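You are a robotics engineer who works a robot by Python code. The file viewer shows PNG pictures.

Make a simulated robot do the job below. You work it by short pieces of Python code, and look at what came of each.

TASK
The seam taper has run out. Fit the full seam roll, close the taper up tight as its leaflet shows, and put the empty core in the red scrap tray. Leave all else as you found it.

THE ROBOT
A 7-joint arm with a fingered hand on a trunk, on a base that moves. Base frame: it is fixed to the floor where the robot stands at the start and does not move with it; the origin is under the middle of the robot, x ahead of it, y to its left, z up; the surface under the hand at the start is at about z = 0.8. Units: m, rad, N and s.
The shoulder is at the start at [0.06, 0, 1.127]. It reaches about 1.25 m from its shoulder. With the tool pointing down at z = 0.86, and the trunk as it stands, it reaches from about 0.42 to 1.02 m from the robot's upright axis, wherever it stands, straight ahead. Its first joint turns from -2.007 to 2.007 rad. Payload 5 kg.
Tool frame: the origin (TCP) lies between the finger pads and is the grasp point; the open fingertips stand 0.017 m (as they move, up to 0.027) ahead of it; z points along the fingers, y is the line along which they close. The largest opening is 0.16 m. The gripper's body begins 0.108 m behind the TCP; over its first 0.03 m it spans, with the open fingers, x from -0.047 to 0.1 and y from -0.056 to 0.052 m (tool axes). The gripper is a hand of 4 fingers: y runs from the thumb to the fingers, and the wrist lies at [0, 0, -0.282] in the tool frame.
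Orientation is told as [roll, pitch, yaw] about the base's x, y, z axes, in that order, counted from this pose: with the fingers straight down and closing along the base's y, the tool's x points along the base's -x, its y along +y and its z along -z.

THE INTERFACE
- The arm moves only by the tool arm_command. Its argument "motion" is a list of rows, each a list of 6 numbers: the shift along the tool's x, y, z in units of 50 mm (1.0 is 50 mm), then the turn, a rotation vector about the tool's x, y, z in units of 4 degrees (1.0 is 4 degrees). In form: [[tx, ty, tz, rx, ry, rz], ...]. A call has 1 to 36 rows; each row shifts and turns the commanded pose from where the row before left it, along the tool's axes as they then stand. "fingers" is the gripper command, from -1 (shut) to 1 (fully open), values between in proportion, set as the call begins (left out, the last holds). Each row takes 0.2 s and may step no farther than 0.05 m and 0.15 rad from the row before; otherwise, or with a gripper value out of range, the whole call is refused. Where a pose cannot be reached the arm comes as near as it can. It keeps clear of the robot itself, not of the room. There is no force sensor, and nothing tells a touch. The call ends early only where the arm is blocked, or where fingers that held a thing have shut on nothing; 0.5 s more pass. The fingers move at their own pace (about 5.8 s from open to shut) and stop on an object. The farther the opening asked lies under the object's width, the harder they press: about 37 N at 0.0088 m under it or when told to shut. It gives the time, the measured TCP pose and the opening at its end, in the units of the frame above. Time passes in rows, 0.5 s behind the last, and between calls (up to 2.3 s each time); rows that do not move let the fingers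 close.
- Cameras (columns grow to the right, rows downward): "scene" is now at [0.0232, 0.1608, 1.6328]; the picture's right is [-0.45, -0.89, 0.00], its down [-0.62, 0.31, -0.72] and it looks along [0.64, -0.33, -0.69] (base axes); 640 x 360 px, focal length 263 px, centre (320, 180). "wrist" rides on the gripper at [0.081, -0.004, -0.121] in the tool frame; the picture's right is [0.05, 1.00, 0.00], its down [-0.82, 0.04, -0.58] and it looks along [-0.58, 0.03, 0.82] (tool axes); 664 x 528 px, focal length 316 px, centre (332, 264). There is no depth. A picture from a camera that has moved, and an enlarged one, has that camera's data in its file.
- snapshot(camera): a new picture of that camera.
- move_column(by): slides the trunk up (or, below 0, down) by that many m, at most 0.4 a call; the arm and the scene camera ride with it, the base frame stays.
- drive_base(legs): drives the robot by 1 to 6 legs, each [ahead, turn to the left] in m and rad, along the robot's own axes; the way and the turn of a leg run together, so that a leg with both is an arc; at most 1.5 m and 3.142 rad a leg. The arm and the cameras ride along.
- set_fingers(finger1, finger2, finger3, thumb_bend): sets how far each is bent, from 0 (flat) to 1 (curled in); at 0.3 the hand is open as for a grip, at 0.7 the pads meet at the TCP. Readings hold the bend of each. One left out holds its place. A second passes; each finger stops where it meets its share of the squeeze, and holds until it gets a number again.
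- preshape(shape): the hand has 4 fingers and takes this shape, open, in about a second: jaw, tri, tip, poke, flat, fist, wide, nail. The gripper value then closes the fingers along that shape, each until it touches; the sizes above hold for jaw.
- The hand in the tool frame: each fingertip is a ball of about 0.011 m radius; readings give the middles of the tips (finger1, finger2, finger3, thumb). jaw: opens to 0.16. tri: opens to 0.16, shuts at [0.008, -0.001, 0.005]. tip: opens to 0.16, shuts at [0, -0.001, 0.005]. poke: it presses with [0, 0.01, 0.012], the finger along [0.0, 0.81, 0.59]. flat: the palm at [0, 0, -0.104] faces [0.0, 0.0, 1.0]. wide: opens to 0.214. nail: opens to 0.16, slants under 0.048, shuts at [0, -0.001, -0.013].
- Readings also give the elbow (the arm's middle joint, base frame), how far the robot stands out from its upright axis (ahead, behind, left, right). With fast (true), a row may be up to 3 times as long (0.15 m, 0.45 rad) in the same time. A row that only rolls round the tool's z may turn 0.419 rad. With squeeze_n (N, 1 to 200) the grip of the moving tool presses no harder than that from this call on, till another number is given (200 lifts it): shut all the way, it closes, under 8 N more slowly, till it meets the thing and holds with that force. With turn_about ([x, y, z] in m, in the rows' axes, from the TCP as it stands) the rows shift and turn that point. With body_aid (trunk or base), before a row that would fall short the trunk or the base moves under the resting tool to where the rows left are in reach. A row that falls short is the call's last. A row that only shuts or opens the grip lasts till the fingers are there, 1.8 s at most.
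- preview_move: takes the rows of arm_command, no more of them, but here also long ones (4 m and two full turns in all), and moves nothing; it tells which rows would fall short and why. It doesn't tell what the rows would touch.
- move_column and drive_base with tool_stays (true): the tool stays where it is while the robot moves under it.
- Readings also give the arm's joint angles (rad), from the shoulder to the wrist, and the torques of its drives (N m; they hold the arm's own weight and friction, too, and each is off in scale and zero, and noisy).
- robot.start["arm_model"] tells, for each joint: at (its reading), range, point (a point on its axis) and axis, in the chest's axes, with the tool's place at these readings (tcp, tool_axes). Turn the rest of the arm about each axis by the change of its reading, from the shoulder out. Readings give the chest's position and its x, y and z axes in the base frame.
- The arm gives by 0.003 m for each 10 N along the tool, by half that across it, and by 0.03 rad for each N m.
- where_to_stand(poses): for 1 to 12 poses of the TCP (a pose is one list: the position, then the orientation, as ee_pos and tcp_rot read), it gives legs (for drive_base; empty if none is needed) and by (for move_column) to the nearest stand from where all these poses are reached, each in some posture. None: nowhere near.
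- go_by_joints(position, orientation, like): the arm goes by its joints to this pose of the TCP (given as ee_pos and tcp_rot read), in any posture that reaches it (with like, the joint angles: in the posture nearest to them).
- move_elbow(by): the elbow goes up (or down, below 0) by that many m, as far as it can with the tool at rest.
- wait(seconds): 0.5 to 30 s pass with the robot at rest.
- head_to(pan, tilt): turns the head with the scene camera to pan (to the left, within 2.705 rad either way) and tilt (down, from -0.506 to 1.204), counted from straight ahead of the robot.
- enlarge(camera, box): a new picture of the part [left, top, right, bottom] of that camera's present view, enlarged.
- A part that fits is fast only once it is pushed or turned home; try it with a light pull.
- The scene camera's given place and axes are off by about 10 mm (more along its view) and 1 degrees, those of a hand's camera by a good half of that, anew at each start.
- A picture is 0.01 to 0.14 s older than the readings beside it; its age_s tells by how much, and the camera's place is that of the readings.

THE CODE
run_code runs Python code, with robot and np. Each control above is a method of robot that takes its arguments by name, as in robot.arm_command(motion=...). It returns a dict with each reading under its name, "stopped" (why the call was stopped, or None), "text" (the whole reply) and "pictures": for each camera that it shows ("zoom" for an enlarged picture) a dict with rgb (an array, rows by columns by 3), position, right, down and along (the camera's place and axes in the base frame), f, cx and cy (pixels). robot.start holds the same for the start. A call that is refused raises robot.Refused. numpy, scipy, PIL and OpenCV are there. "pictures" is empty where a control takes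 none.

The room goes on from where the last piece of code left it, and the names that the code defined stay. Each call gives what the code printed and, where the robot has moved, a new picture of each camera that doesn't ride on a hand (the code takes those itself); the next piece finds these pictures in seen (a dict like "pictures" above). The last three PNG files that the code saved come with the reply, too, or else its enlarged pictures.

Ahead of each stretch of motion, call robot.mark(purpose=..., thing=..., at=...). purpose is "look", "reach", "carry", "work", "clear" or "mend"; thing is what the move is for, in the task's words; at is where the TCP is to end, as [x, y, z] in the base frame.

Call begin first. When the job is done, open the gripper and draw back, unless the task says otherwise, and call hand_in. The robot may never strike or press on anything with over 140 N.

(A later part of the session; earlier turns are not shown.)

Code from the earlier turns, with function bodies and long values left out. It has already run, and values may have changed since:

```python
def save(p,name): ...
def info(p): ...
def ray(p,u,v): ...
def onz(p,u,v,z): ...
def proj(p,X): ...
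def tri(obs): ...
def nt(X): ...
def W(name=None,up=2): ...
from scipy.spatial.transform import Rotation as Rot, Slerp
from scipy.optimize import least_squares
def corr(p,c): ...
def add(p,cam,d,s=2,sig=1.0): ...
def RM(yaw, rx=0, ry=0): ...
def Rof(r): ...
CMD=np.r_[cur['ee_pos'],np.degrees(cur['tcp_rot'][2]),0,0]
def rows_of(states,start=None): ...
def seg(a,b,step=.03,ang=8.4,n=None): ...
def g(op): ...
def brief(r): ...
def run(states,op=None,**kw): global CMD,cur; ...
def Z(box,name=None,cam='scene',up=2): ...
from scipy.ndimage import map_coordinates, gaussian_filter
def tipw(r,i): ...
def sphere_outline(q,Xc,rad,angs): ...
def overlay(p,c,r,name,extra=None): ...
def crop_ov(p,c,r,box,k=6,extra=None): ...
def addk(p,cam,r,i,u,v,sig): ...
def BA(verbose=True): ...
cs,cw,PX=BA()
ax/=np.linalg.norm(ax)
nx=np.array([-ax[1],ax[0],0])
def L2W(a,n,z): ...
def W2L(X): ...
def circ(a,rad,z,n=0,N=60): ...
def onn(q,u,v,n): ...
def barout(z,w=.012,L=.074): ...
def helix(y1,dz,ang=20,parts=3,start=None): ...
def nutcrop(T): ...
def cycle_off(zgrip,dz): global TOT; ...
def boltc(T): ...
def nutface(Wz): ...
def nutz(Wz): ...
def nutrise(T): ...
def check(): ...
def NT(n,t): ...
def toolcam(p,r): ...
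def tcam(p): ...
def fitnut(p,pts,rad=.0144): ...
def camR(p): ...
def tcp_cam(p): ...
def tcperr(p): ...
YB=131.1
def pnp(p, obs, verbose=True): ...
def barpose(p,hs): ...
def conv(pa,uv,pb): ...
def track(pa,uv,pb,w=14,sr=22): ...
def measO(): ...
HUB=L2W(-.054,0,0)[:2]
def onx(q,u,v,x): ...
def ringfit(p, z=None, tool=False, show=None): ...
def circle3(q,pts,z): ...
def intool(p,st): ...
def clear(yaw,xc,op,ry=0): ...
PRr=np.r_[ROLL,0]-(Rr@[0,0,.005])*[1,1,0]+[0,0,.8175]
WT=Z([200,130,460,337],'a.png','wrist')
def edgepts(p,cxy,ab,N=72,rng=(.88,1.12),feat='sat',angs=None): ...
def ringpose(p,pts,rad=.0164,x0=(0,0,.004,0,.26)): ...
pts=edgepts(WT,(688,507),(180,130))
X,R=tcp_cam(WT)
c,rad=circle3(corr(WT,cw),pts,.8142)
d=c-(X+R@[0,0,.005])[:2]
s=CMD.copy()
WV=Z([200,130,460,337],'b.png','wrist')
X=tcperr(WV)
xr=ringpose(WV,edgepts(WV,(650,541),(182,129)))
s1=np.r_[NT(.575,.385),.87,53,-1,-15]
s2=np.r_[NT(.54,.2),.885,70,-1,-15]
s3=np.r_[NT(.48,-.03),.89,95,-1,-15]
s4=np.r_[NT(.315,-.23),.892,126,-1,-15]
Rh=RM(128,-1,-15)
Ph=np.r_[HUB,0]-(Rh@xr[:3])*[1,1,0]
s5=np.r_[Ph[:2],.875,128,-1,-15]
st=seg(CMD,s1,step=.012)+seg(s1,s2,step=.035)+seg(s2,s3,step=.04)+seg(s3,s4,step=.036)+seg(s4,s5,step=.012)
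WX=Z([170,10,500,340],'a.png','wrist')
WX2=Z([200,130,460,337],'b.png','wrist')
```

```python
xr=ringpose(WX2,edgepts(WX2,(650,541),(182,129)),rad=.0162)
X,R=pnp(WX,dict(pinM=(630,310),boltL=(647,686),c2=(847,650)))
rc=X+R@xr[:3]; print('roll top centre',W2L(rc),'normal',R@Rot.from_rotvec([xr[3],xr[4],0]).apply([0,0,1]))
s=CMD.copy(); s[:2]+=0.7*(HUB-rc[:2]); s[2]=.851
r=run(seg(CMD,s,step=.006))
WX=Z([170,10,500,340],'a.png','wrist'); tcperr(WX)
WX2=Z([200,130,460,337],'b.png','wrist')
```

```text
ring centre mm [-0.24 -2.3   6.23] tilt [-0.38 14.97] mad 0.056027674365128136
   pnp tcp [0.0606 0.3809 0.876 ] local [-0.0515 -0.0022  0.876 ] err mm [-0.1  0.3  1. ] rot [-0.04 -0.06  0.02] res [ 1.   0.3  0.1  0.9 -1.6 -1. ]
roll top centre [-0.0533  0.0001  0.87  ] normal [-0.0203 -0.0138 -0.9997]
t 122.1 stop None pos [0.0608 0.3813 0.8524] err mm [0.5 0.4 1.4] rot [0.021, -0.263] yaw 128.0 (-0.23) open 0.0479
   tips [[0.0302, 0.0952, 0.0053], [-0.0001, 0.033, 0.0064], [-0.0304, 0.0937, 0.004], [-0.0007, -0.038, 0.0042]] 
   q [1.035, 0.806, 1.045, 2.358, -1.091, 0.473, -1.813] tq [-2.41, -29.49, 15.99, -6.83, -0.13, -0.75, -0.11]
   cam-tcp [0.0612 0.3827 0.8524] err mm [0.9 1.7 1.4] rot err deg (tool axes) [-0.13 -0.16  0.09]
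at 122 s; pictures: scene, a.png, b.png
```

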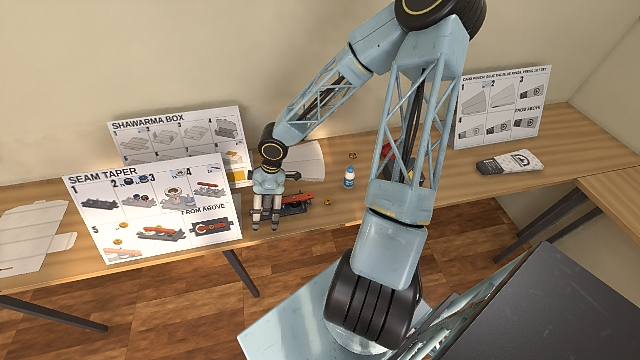

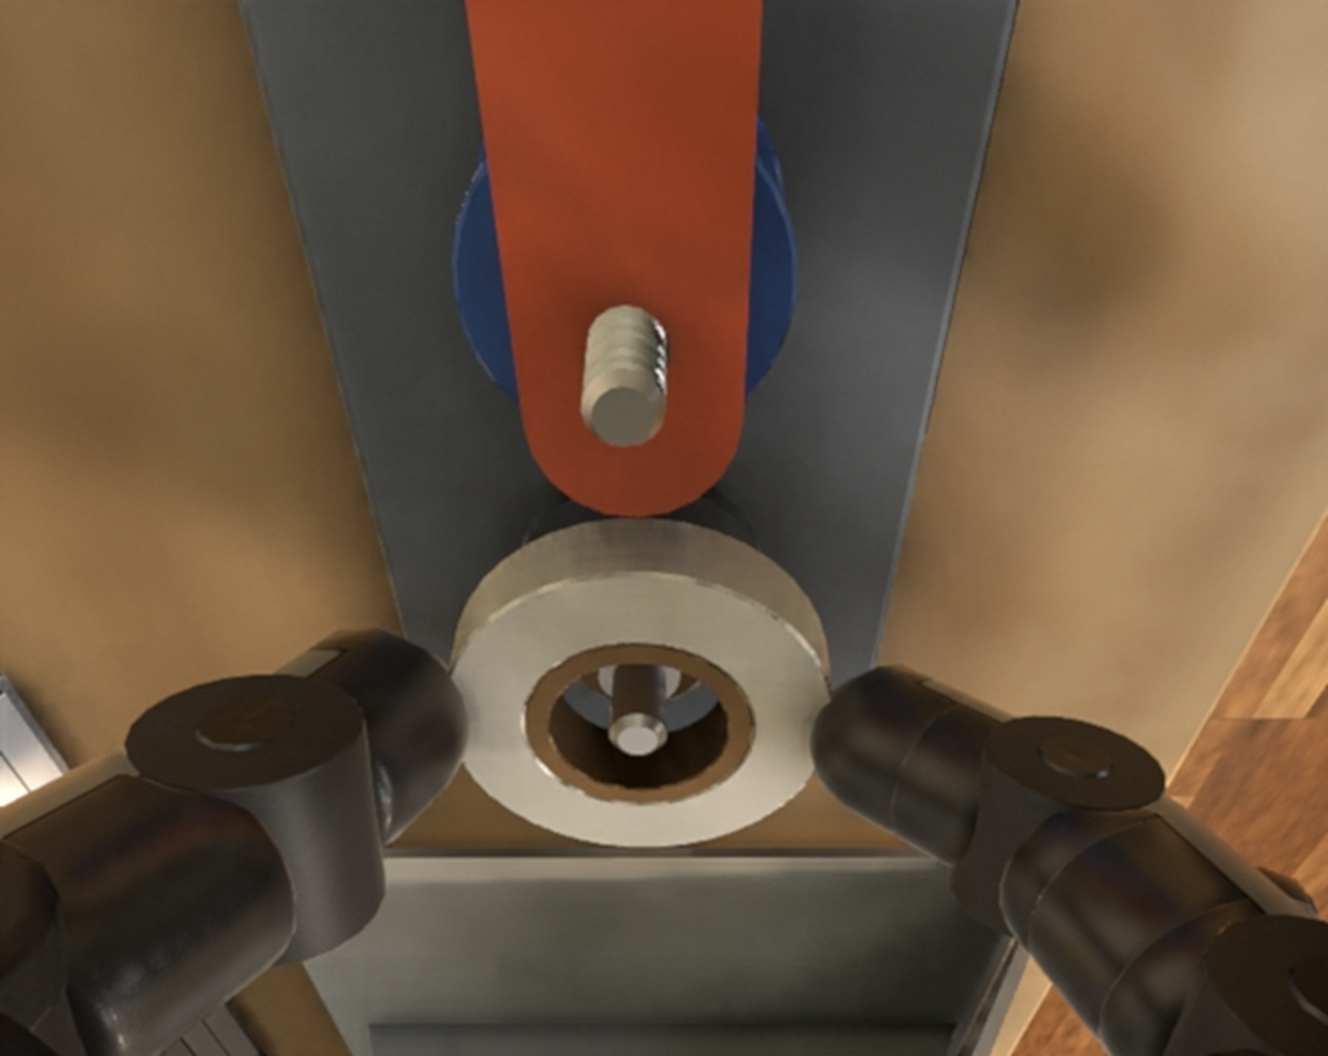

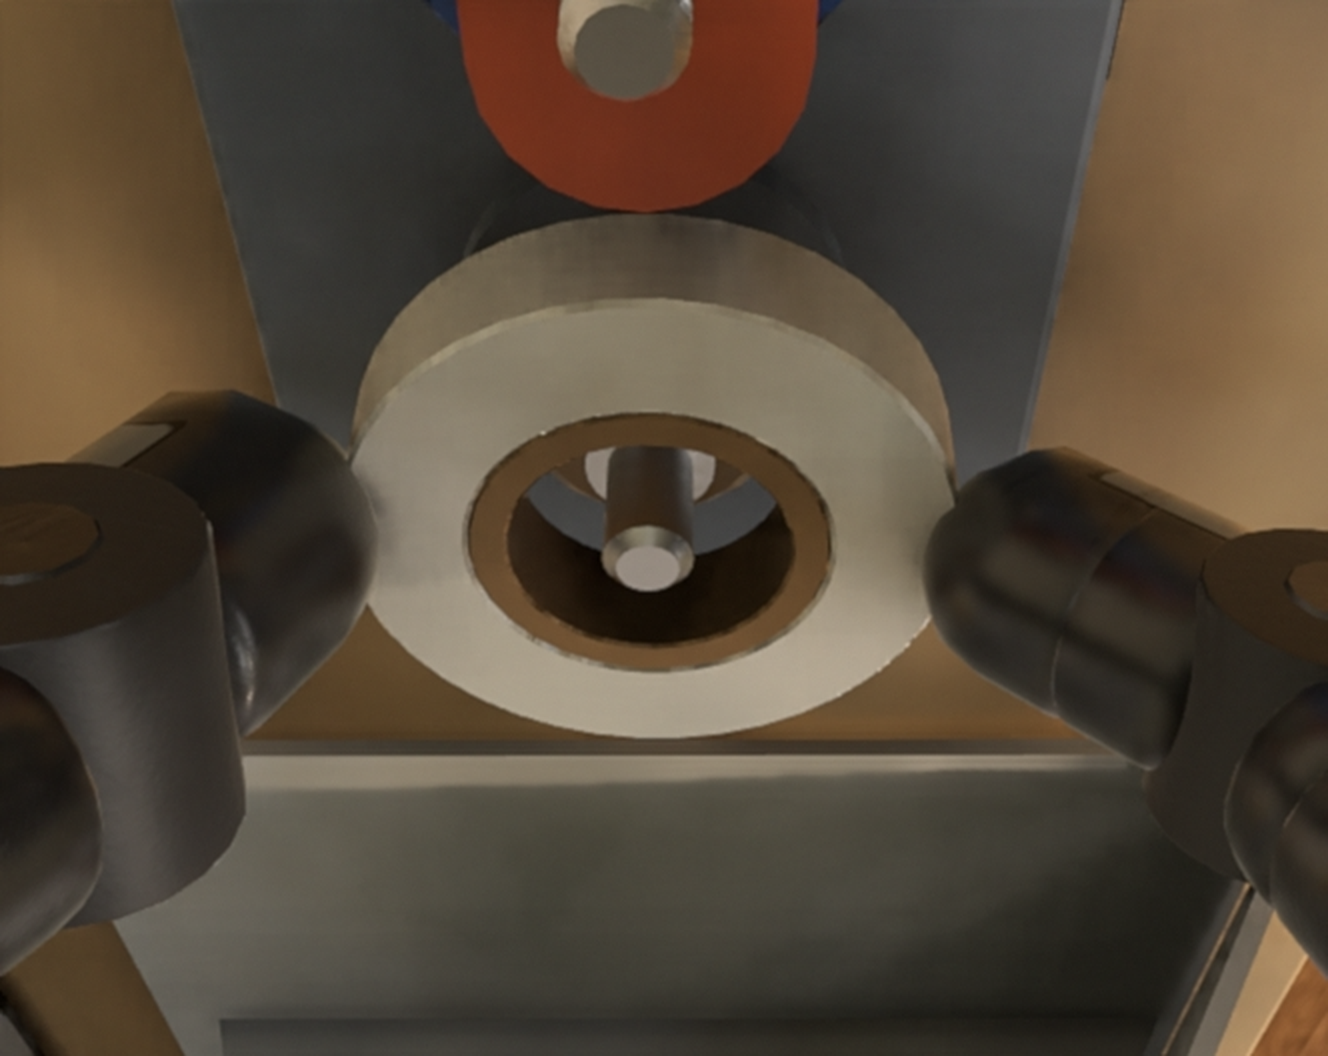

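```python
X,R=pnp(WX,dict(pinM=(623,416),pinL=(638,740)))
rc=X+R@xr[:3]; nv=R@Rot.from_rotvec([xr[3],xr[4],0]).apply([0,0,1]); rb=rc+nv*.013; print('roll top',W2L(rc),'bottom',W2L(rb))
s=CMD.copy(); s[:2]+=(HUB-(rc+rb)[:2]/2); s[2]-=.002; s[4]=-.5; s2=s.copy(); s2[2]=.841
r=run([s]+seg(s,s2,step=.002))
a=Z([200,130,460,337],'a.png','wrist'); X=tcperr(a)
e=track(WX2,(650,300),a,w=50,sr=14); print(e)
if abs(e[1]-300)<14 and X[2]-CMD[2]<.0025:
    s=CMD.copy(); s[2]=.8315
    r=run(seg(CMD,s,step=.0025))
    a=Z([200,130,460,337],'b.png','wrist'); X=tcperr(a)
```

```text
pnp tcp [0.0592 0.3822 0.8504] local [-0.0534 -0.0024  0.8504] err mm [-1.1  1.3 -0.6] rot [-0.13 -0.13  0.1 ] res [ 0.3  1.   0.  -1.8]
roll top [-0.0552 -0.0001  0.8444] bottom [-0.0552 -0.0005  0.8314]
t 123.6 stop None pos [0.0614 0.3806 0.8415] err mm [0.  0.4 0.5] rot [0.013, -0.261] yaw 128.0 (-0.06) open 0.0479
   tips [[0.0302, 0.0952, 0.0053], [-0.0001, 0.033, 0.0064], [-0.0304, 0.0937, 0.004], [-0.0007, -0.038, 0.0042]] 
   q [1.012, 0.806, 1.011, 2.365, -1.138, 0.447, -1.777] tq [-3.14, -28.85, 15.48, -5.99, -0.03, -0.69, -0.01]
   cam-tcp [0.0623 0.38   0.8425] err mm [ 0.9 -0.2  1.5] rot err deg (tool axes) [-0.12 -0.01  0.06]
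weak (650, 300) 0.8339220881462097
(658.0, 310.0)
t 124.5 stop None pos [0.0608 0.3807 0.835 ] err mm [-0.6  0.5  3.5] rot [0.011, -0.261] yaw 128.0 (-0.06) open 0.048
   tips [[0.0302, 0.0952, 0.0053], [-0.0001, 0.033, 0.0064], [-0.0304, 0.0937, 0.004], [-0.0007, -0.038, 0.0042]] 
   q [0.99, 0.81, 0.981, 2.363, -1.164, 0.429, -1.754] tq [-2.26, -28.17, 15.44, -5.16, -0.02, -1.18, 0.12]
   cam-tcp [0.0615 0.3813 0.8336] err mm [0.1 1.1 2.1] rot err deg (tool axes) [-0.12 -0.09  0.05]
at 125 s; pictures: scene, a.png, b.png
```

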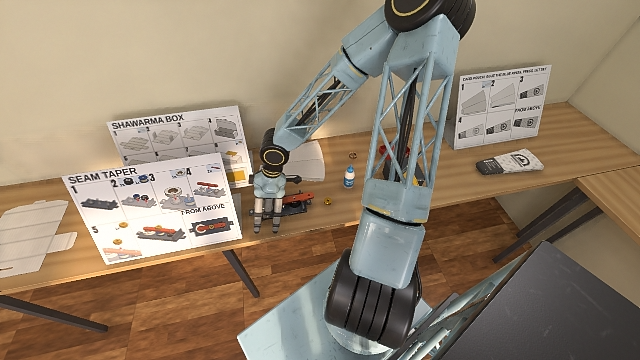

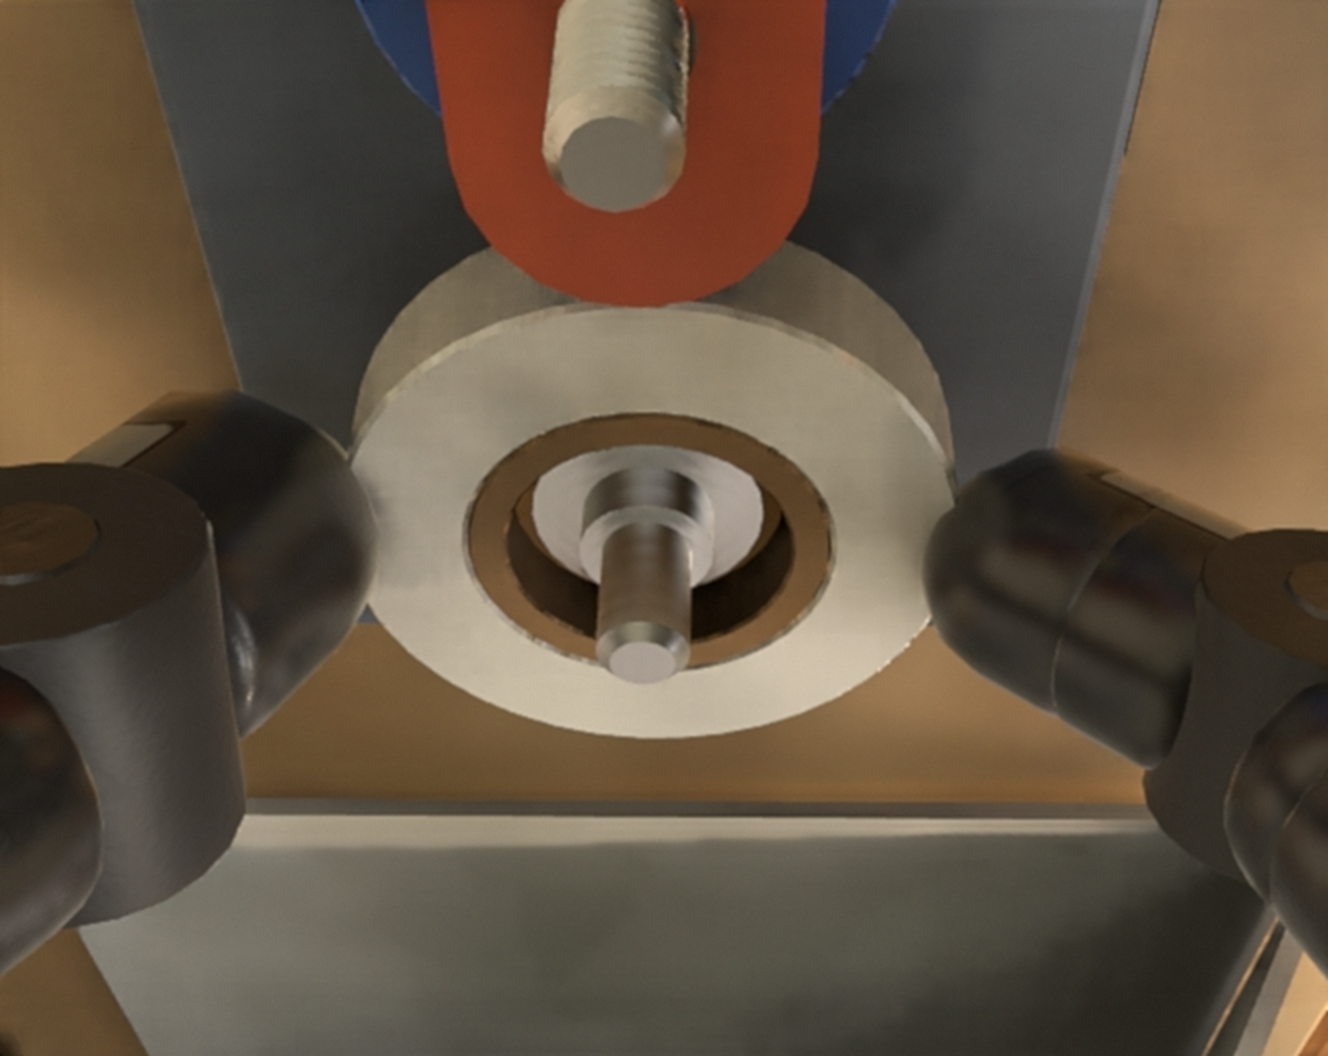

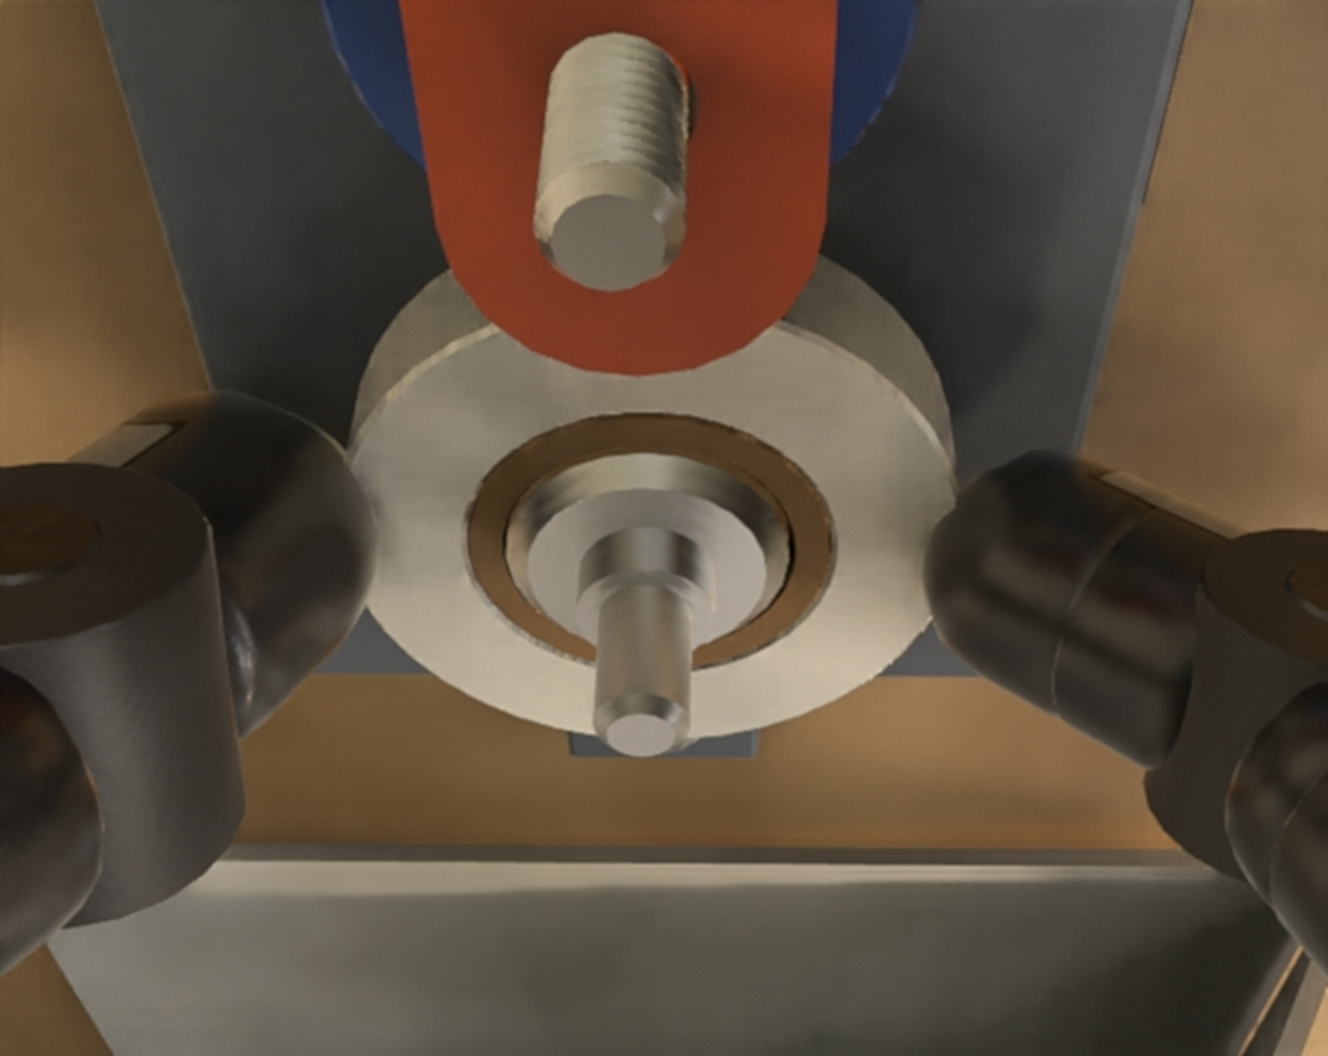

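```python
X,R=pnp(a,dict(pinM=(609,243),pinL=(641,735))); print(W2L(X+R@xr[:3]))
robot.mark(purpose='clear',thing='full seam roll',at=list(CMD[:3]))
r=robot.preshape(shape='jaw'); cur=r; brief(r)
G=L2W(.0325,0,.8434)
robot.mark(purpose='reach',thing='orange bar of the seam taper',at=list(G))
s1=np.r_[L2W(-.045,0,.858),129,-1,-12]; s2=np.r_[G[:2],.858,YB,-2.5,0]; s3=np.r_[G,YB,-2.5,0]
r=run(seg(CMD,s1,n=4)+seg(s1,s2,n=11)+seg(s2,s3,n=5),op=0.038)
WY=Z([170,10,500,340],'a.png','wrist'); tcperr(WY)
WY3=Z([255,290,405,410],'b.png','wrist')
TY=Z([228,166,334,226],'c.png')
```

```text
pnp tcp [0.0592 0.382  0.8319] local [-0.0533 -0.0026  0.8319] err mm [-2.2  1.7  0.4] rot [-0.12 -0.04  0.05] res [ 0.   1.2  0.2 -1.9]
[-0.055  -0.0002  0.8259]
t 125.4 stop None pos [0.0606 0.3814 0.8336] err mm [-0.8  1.2  2.1] rot [0.013, -0.261] yaw 128.0 (-0.06) open 0.1595
   tips [[0.0301, 0.0911, 0.0064], [-0.0008, 0.0838, 0.0078], [-0.0305, 0.0909, 0.0059], [0.0003, -0.089, 0.0063]] 
   q [0.986, 0.813, 0.979, 2.361, -1.166, 0.428, -1.752] tq [-2.09, -30.35, 15.42, -5.24, 0.02, -0.5, -0.1]
t 129.9 stop None pos [0.116  0.3204 0.8441] err mm [-1.5  1.3  0.7] rot [0.046, -0.005] yaw 131.1 (-0.06) open 0.0394
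   tips [[0.0299, 0.0287, 0.0066], [0.0, 0.0297, 0.0057], [-0.0296, 0.0308, 0.0056], [0.0003, -0.0321, 0.004]] 
   q [1.023, 0.764, 0.993, 2.337, -1.084, 0.698, -1.902] tq [-2.66, -30.96, 14.05, -4.67, -0.01, -0.14, 0.02]
   cam-tcp [0.1166 0.3191 0.8444] err mm [-0.9  0.1  1. ] rot err deg (tool axes) [-0.07 -0.26  0.04]
at 130 s; pictures: scene, a.png, b.png, c.png
```

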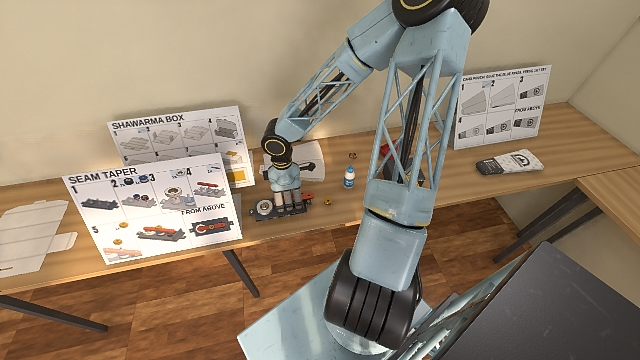

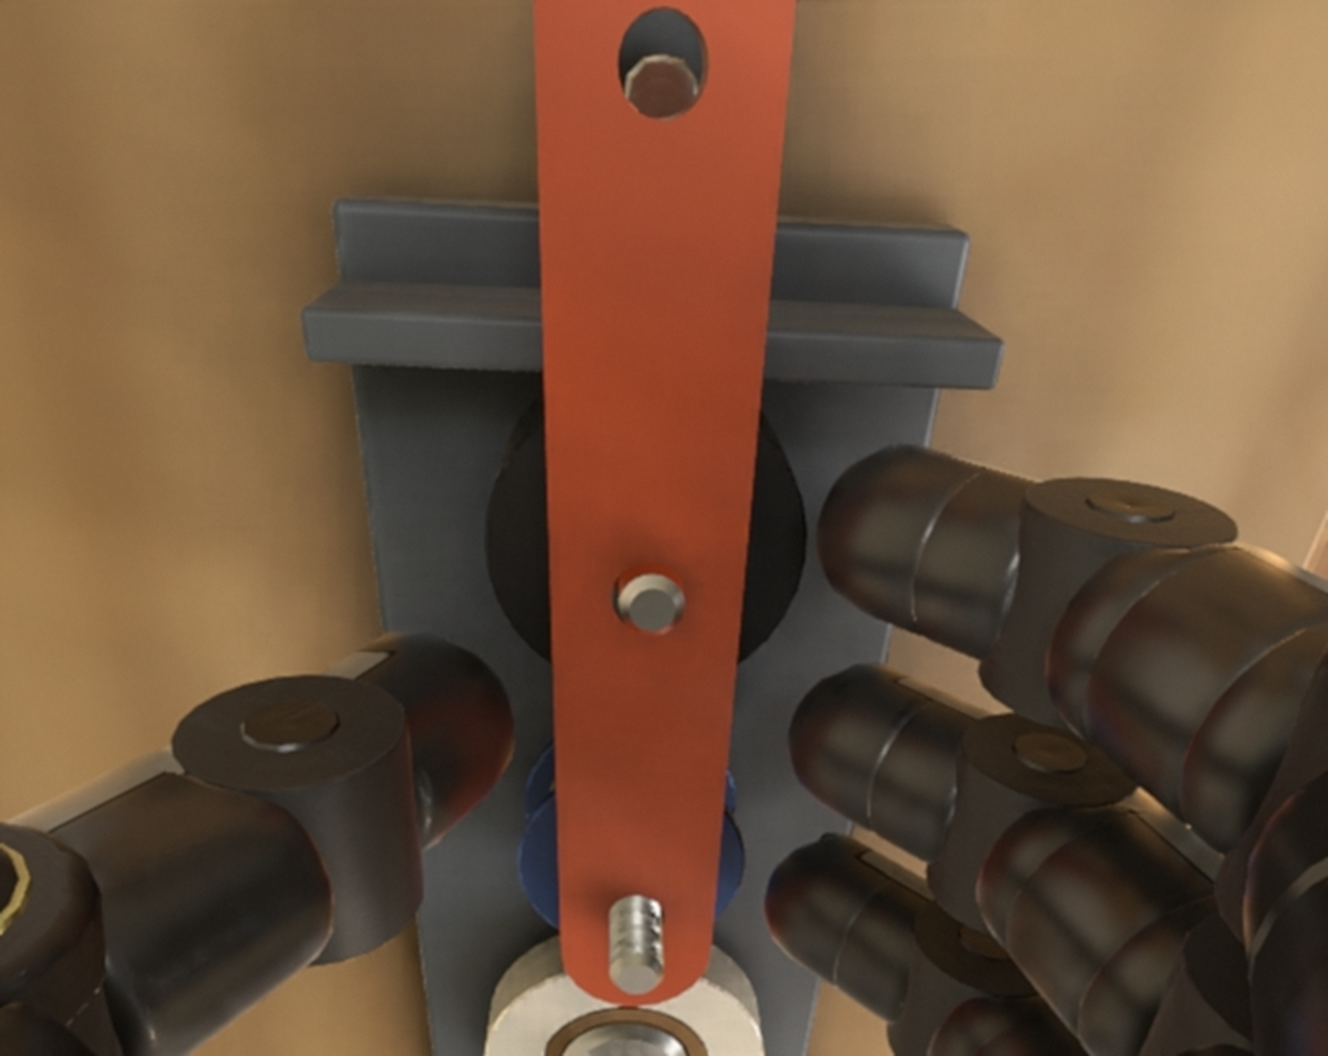

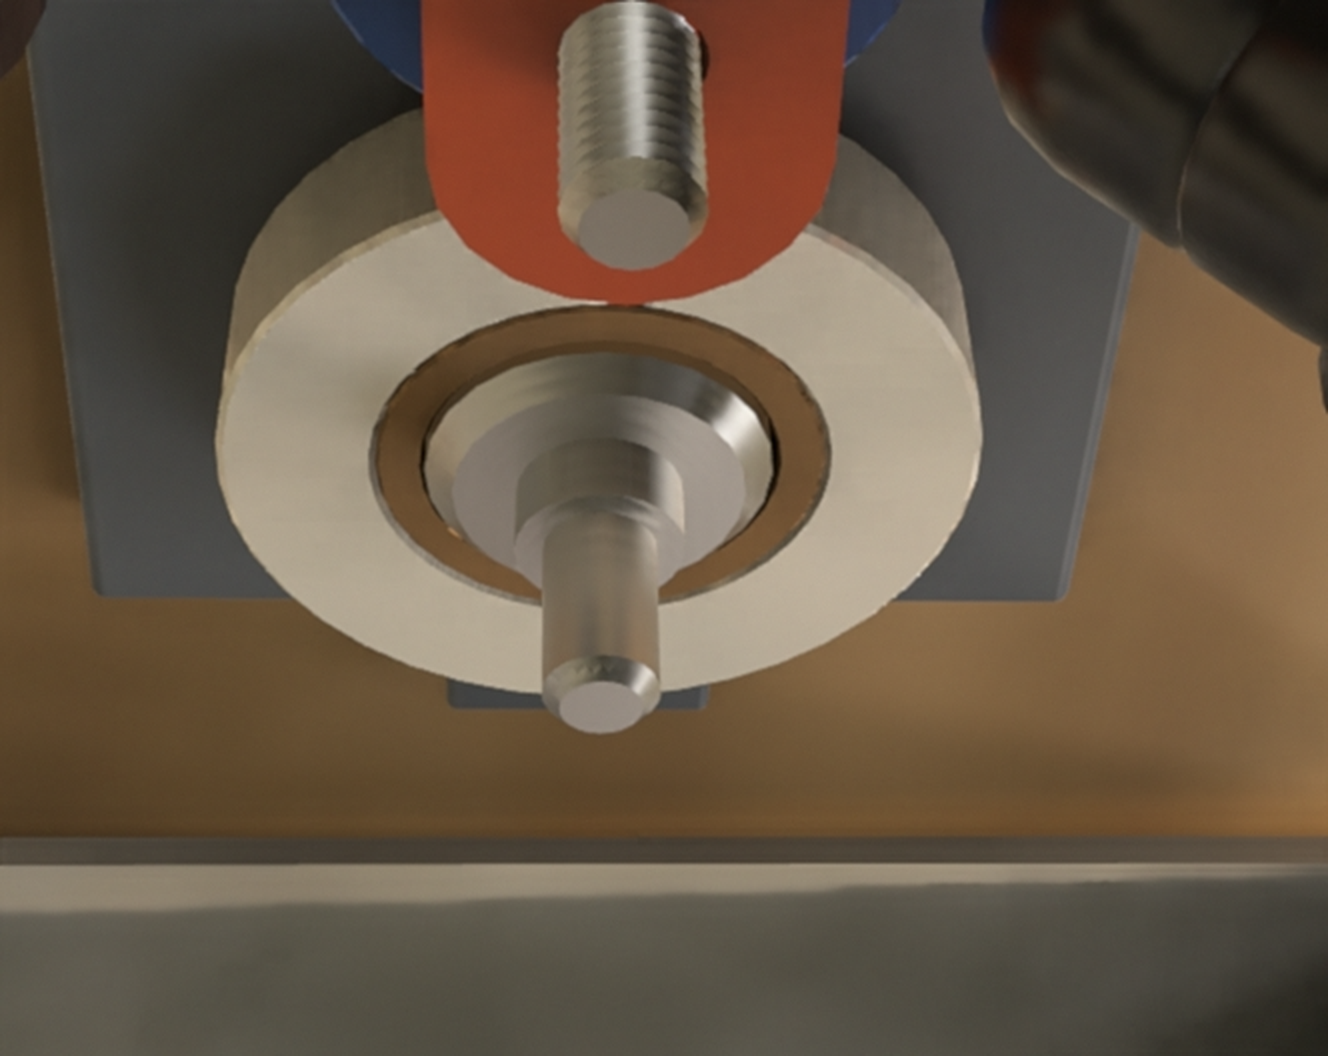

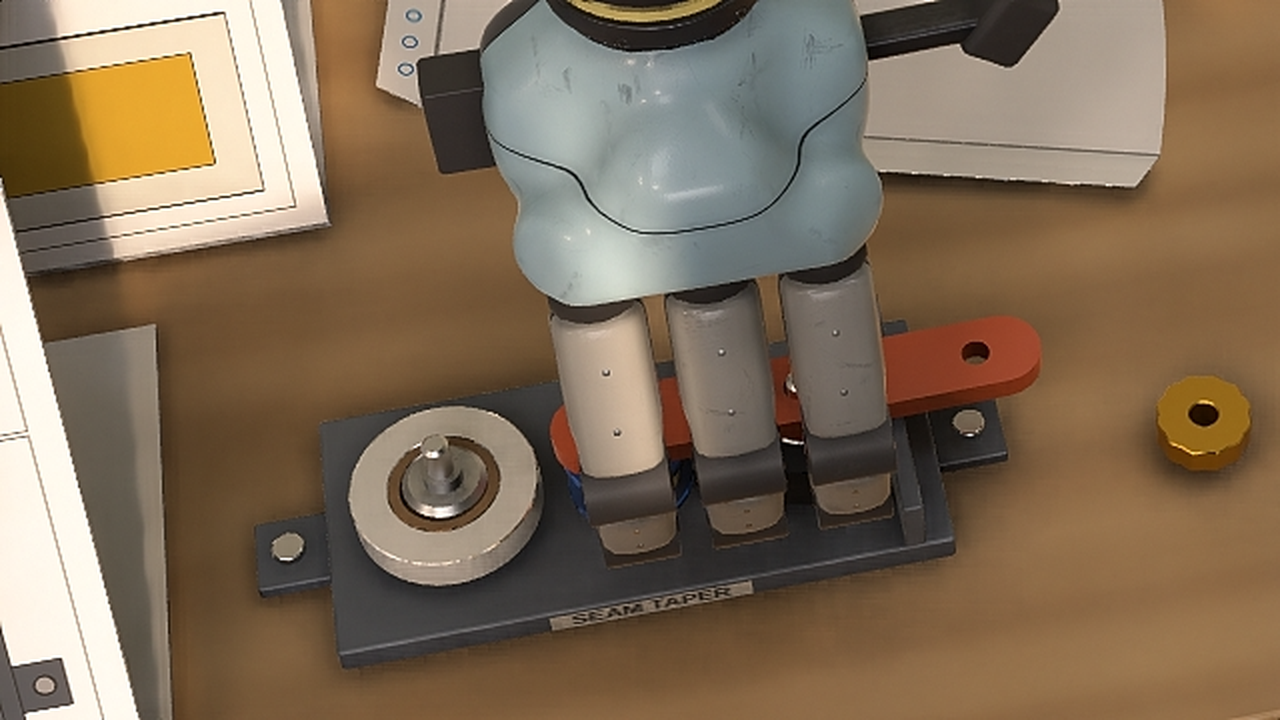

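```python
X,R=pnp(WY,dict(pinR=(650,608),pinM=(636,975),c4=(335,203),c3=(968,233),pinL=conv(WY3,(601,707),WY)))
l=W2L(X)
s=CMD.copy(); s[:3]+=nx*(-.0004-l[1])*.8+[0,0,np.clip(.8432-l[2],-.001,.001)]
robot.mark(purpose='carry',thing='orange bar of the seam taper',at=list(L2W(-.022,0,.8432)))
r=run([s,s,s],op=0.016,squeeze_n=18)
s=CMD.copy(); s[2]+=.007
r=run(seg(CMD,s,step=.0025))
a=Z([170,0,500,340],'a.png','wrist'); tcperr(a)
```

```text
pnp tcp [0.1156 0.3189 0.8445] local [ 0.0313 -0.0016  0.8445] err mm [-2.  -0.1  1.1] rot [-0.03 -0.21  0.04] res [ 1.2 -1.2  0.4  4.  -0.4 -0.7 -1.   0.8 -0.  -3.2]
t 131.0 stop None pos [0.1154 0.3204 0.8431] err mm [-2.8  0.7  0.7] rot [0.047, -0.001] yaw 131.1 (-0.12) open 0.022
   tips [[0.0304, 0.0205, 0.0061], [-0.0001, 0.0199, 0.0062], [-0.0304, 0.0204, 0.006], [-0.0002, -0.0217, 0.0028]] 
   q [1.019, 0.768, 0.991, 2.334, -1.082, 0.702, -1.902] tq [-2.07, -29.15, 13.99, -7.6, -0.5, -0.75, 0.14]
t 132.0 stop None pos [0.117  0.3204 0.8504] err mm [-1.2  0.7  1. ] rot [0.046, -0.005] yaw 131.1 (-0.01) open 0.0208
   tips [[0.0291, 0.0207, 0.0059], [-0.0001, 0.0199, 0.0062], [-0.0296, 0.0198, 0.006], [-0.0002, -0.0217, 0.0028]] 
   q [1.033, 0.757, 1.005, 2.335, -1.068, 0.705, -1.918] tq [-1.67, -29.65, 14.43, -6.84, -0.07, 0.09, 0.04]
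   cam-tcp [0.1185 0.3202 0.8501] err mm [0.3 0.5 0.7] rot err deg (tool axes) [-0.07 -0.29  0.06]
at 132 s; pictures: scene, a.png
```

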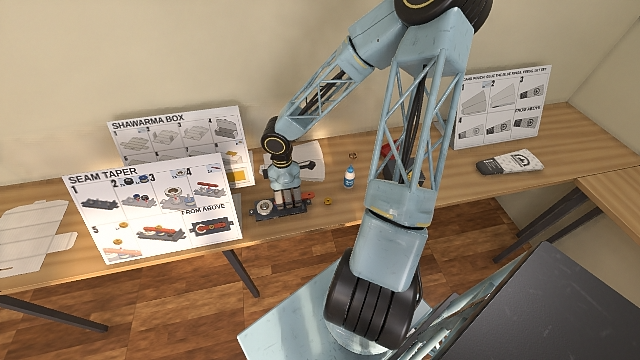

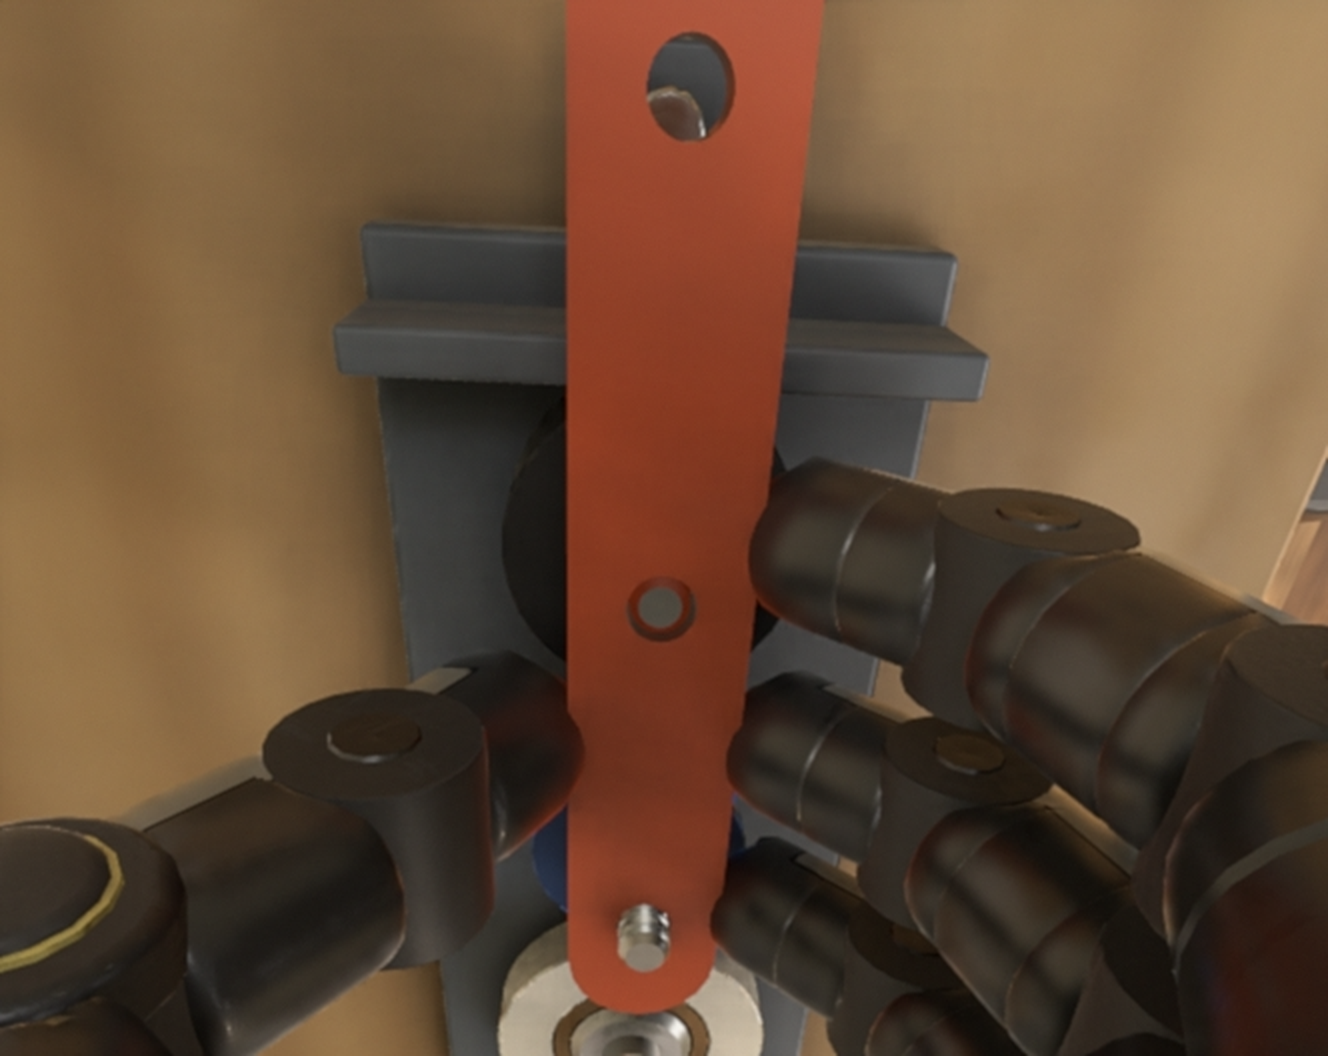

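```python
s1=CMD.copy(); s1[2]=0.8722
s2=s1.copy(); s2[:3]-=ax*0.0547
s3=s2.copy(); s3[2]=0.8675
r=run(seg(CMD,s1,step=.004)+[s1]+seg(s1,s2,step=.019)+seg(s2,s3,n=2))
WZ=Z([170,0,500,340],'a.png','wrist'); tcperr(WZ)
WZ2=Z([280,150,391,238],'b.png','wrist')
WZ3=Z([290,0,401,88],'c.png','wrist')
```

```text
t 134.8 stop None pos [0.0816 0.3611 0.8676] err mm [-0.7  0.2  0.1] rot [0.046, -0.003] yaw 131.1 (-0.01) open 0.0211
   tips [[0.0291, 0.0207, 0.0059], [-0.0001, 0.0199, 0.0062], [-0.0296, 0.0198, 0.006], [-0.0002, -0.0217, 0.0028]] 
   q [0.939, 0.75, 1.045, 2.297, -1.007, 0.744, -1.862] tq [-3.0, -29.41, 15.41, -8.15, -0.02, -0.21, 0.11]
   cam-tcp [0.0824 0.36   0.8677] err mm [ 0.1 -0.9  0.2] rot err deg (tool axes) [-0.18 -0.19 -0.05]
at 135 s; pictures: scene, a.png, b.png, c.png
```

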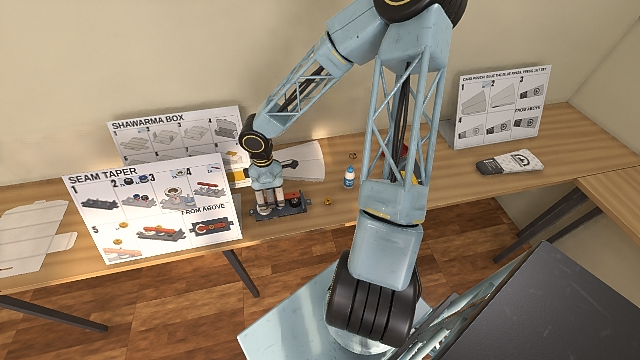

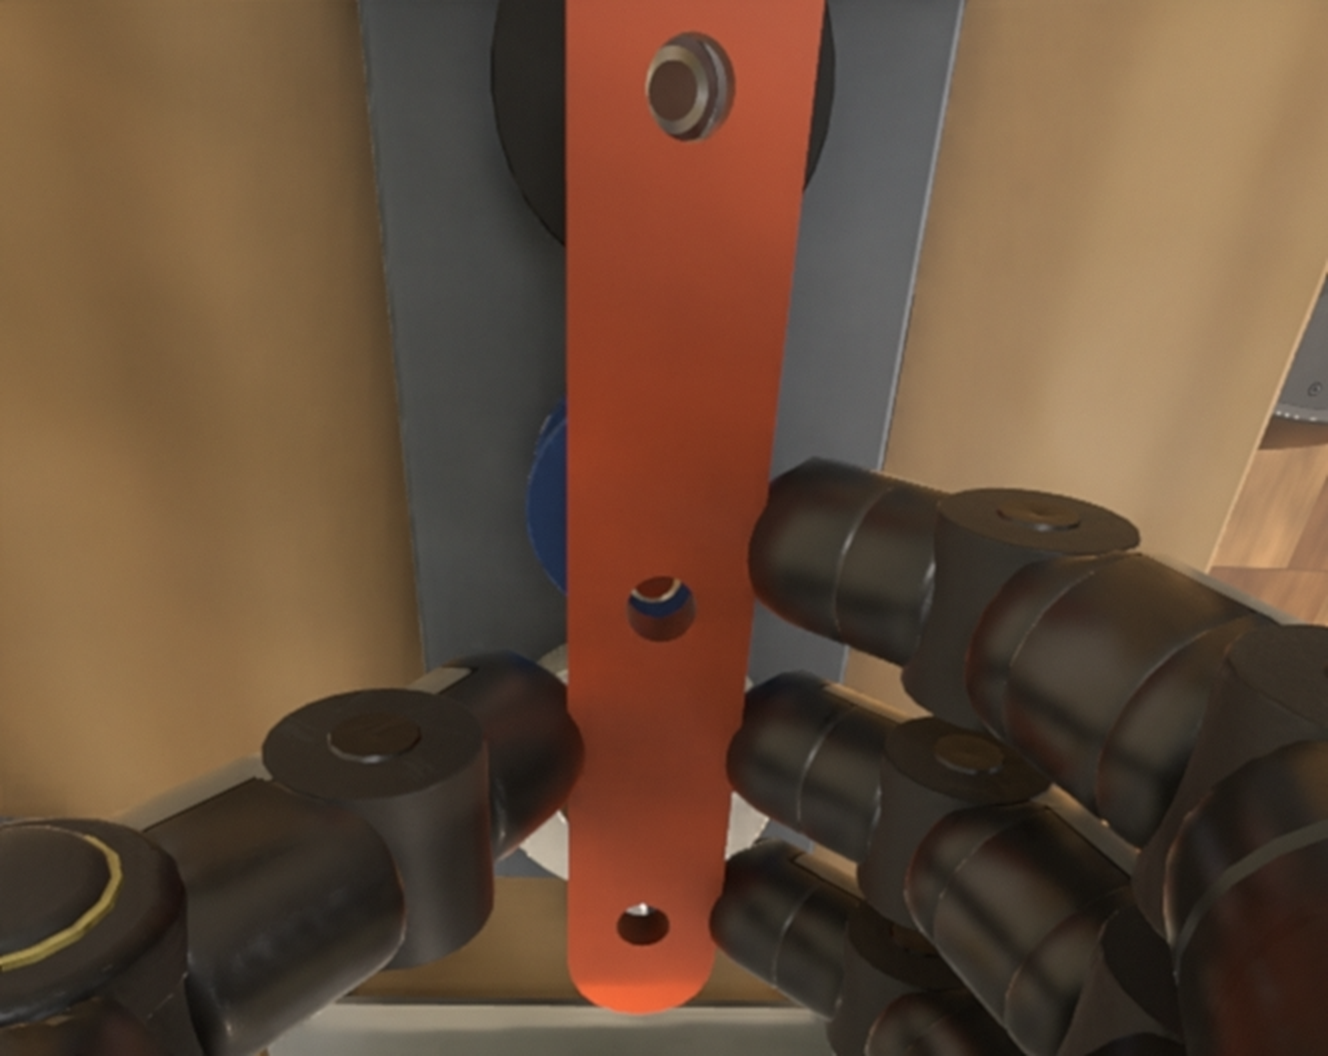

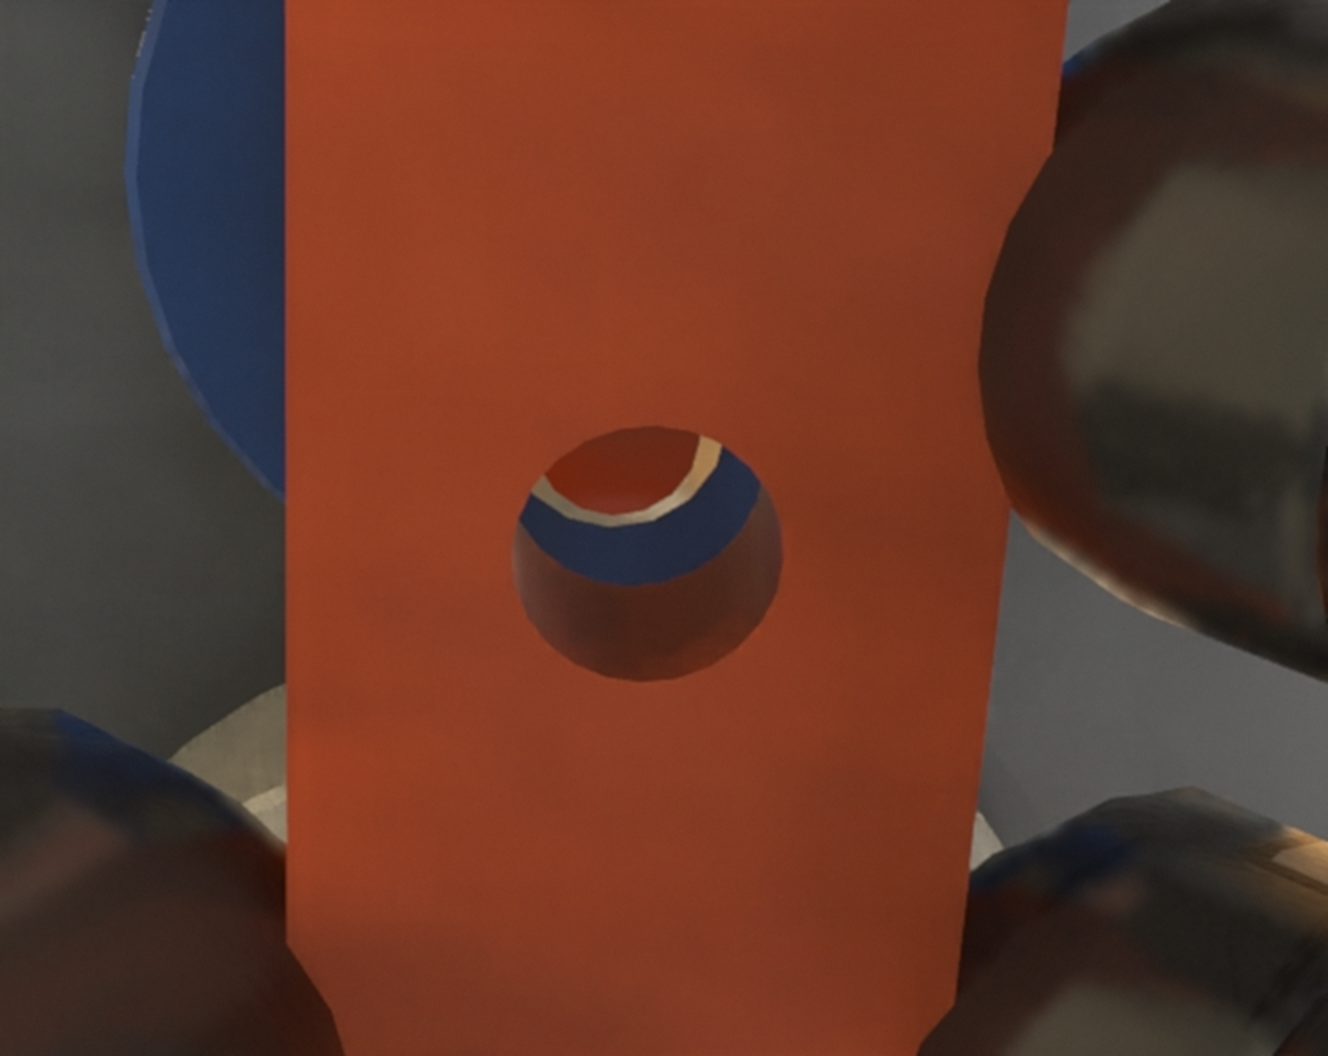

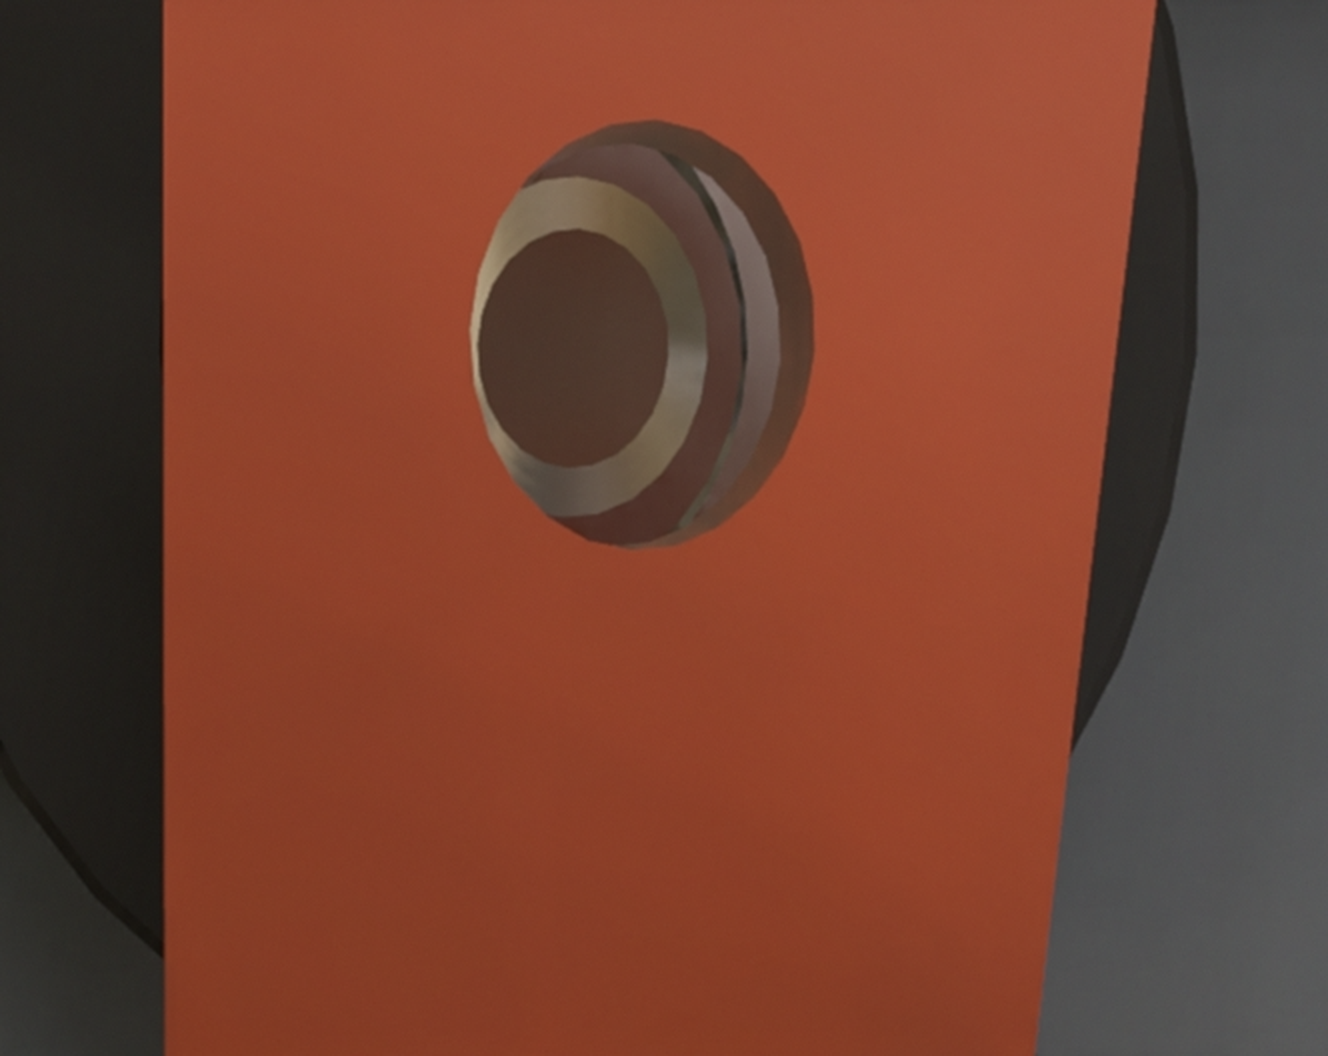

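```python
HB=barpose(WZ,[conv(WZ3,(642,335),WZ),conv(WZ2,(647,553),WZ),(643.5,926)])
X,R=pnp(WZ,dict(pinR=conv(WZ3,(573.5,348),WZ),pinM=conv(WZ2,(616,435),WZ)))
H=np.array([W2L(X+R@h) for h in HB]); print(H)
dyaw=np.degrees((H[0,1]-H[2,1])/.108); print(dyaw)
s=CMD.copy(); s[:3]+=-ax*H[1,0]*.8-nx*H[1,1]*.6+[0,0,-.001]; s[3]-=dyaw; s2=s.copy(); s2[2]=.8575
r=run([s]+seg(s,s2,step=.002))
a=Z([170,0,500,340],'a.png','wrist'); tcperr(a)
a2=Z([280,150,391,238],'b.png','wrist')
a3=Z([290,0,401,88],'c.png','wrist')
```

```text
holes in tool mm [[76.89, -0.3, 1.15], [22.89, -0.32, 0.51], [-31.11, -0.33, -0.13]] [-0.  -0.   0.1  0.  -0.1 -0. ]
   pnp tcp [0.0805 0.36   0.8685] local [-0.0227 -0.001   0.8685] err mm [-1.7 -0.9  1. ] rot [-0.18 -0.19 -0.04] res [ 0.2 -0.1  0.1  0.4]
[[ 0.0542 -0.0007  0.8671]
 [ 0.0002 -0.0007  0.8679]
 [-0.0538 -0.0006  0.8687]]
-0.04342124493852489
t 136.4 stop None pos [0.0817 0.3619 0.8592] err mm [-0.7  0.6  1.7] rot [0.046, -0.003] yaw 131.1 (-0.05) open 0.0211
   tips [[0.0291, 0.0207, 0.0059], [-0.0001, 0.0199, 0.0062], [-0.0296, 0.0198, 0.006], [-0.0002, -0.0217, 0.0028]] 
   q [0.923, 0.77, 1.025, 2.293, -1.038, 0.737, -1.84] tq [-2.3, -31.27, 15.7, -7.6, -0.18, -0.27, 0.18]
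   cam-tcp [0.0827 0.3614 0.8586] err mm [0.2 0.1 1.1] rot err deg (tool axes) [-0.1  -0.13  0.08]
at 136 s; pictures: scene, a.png, b.png, c.png
```

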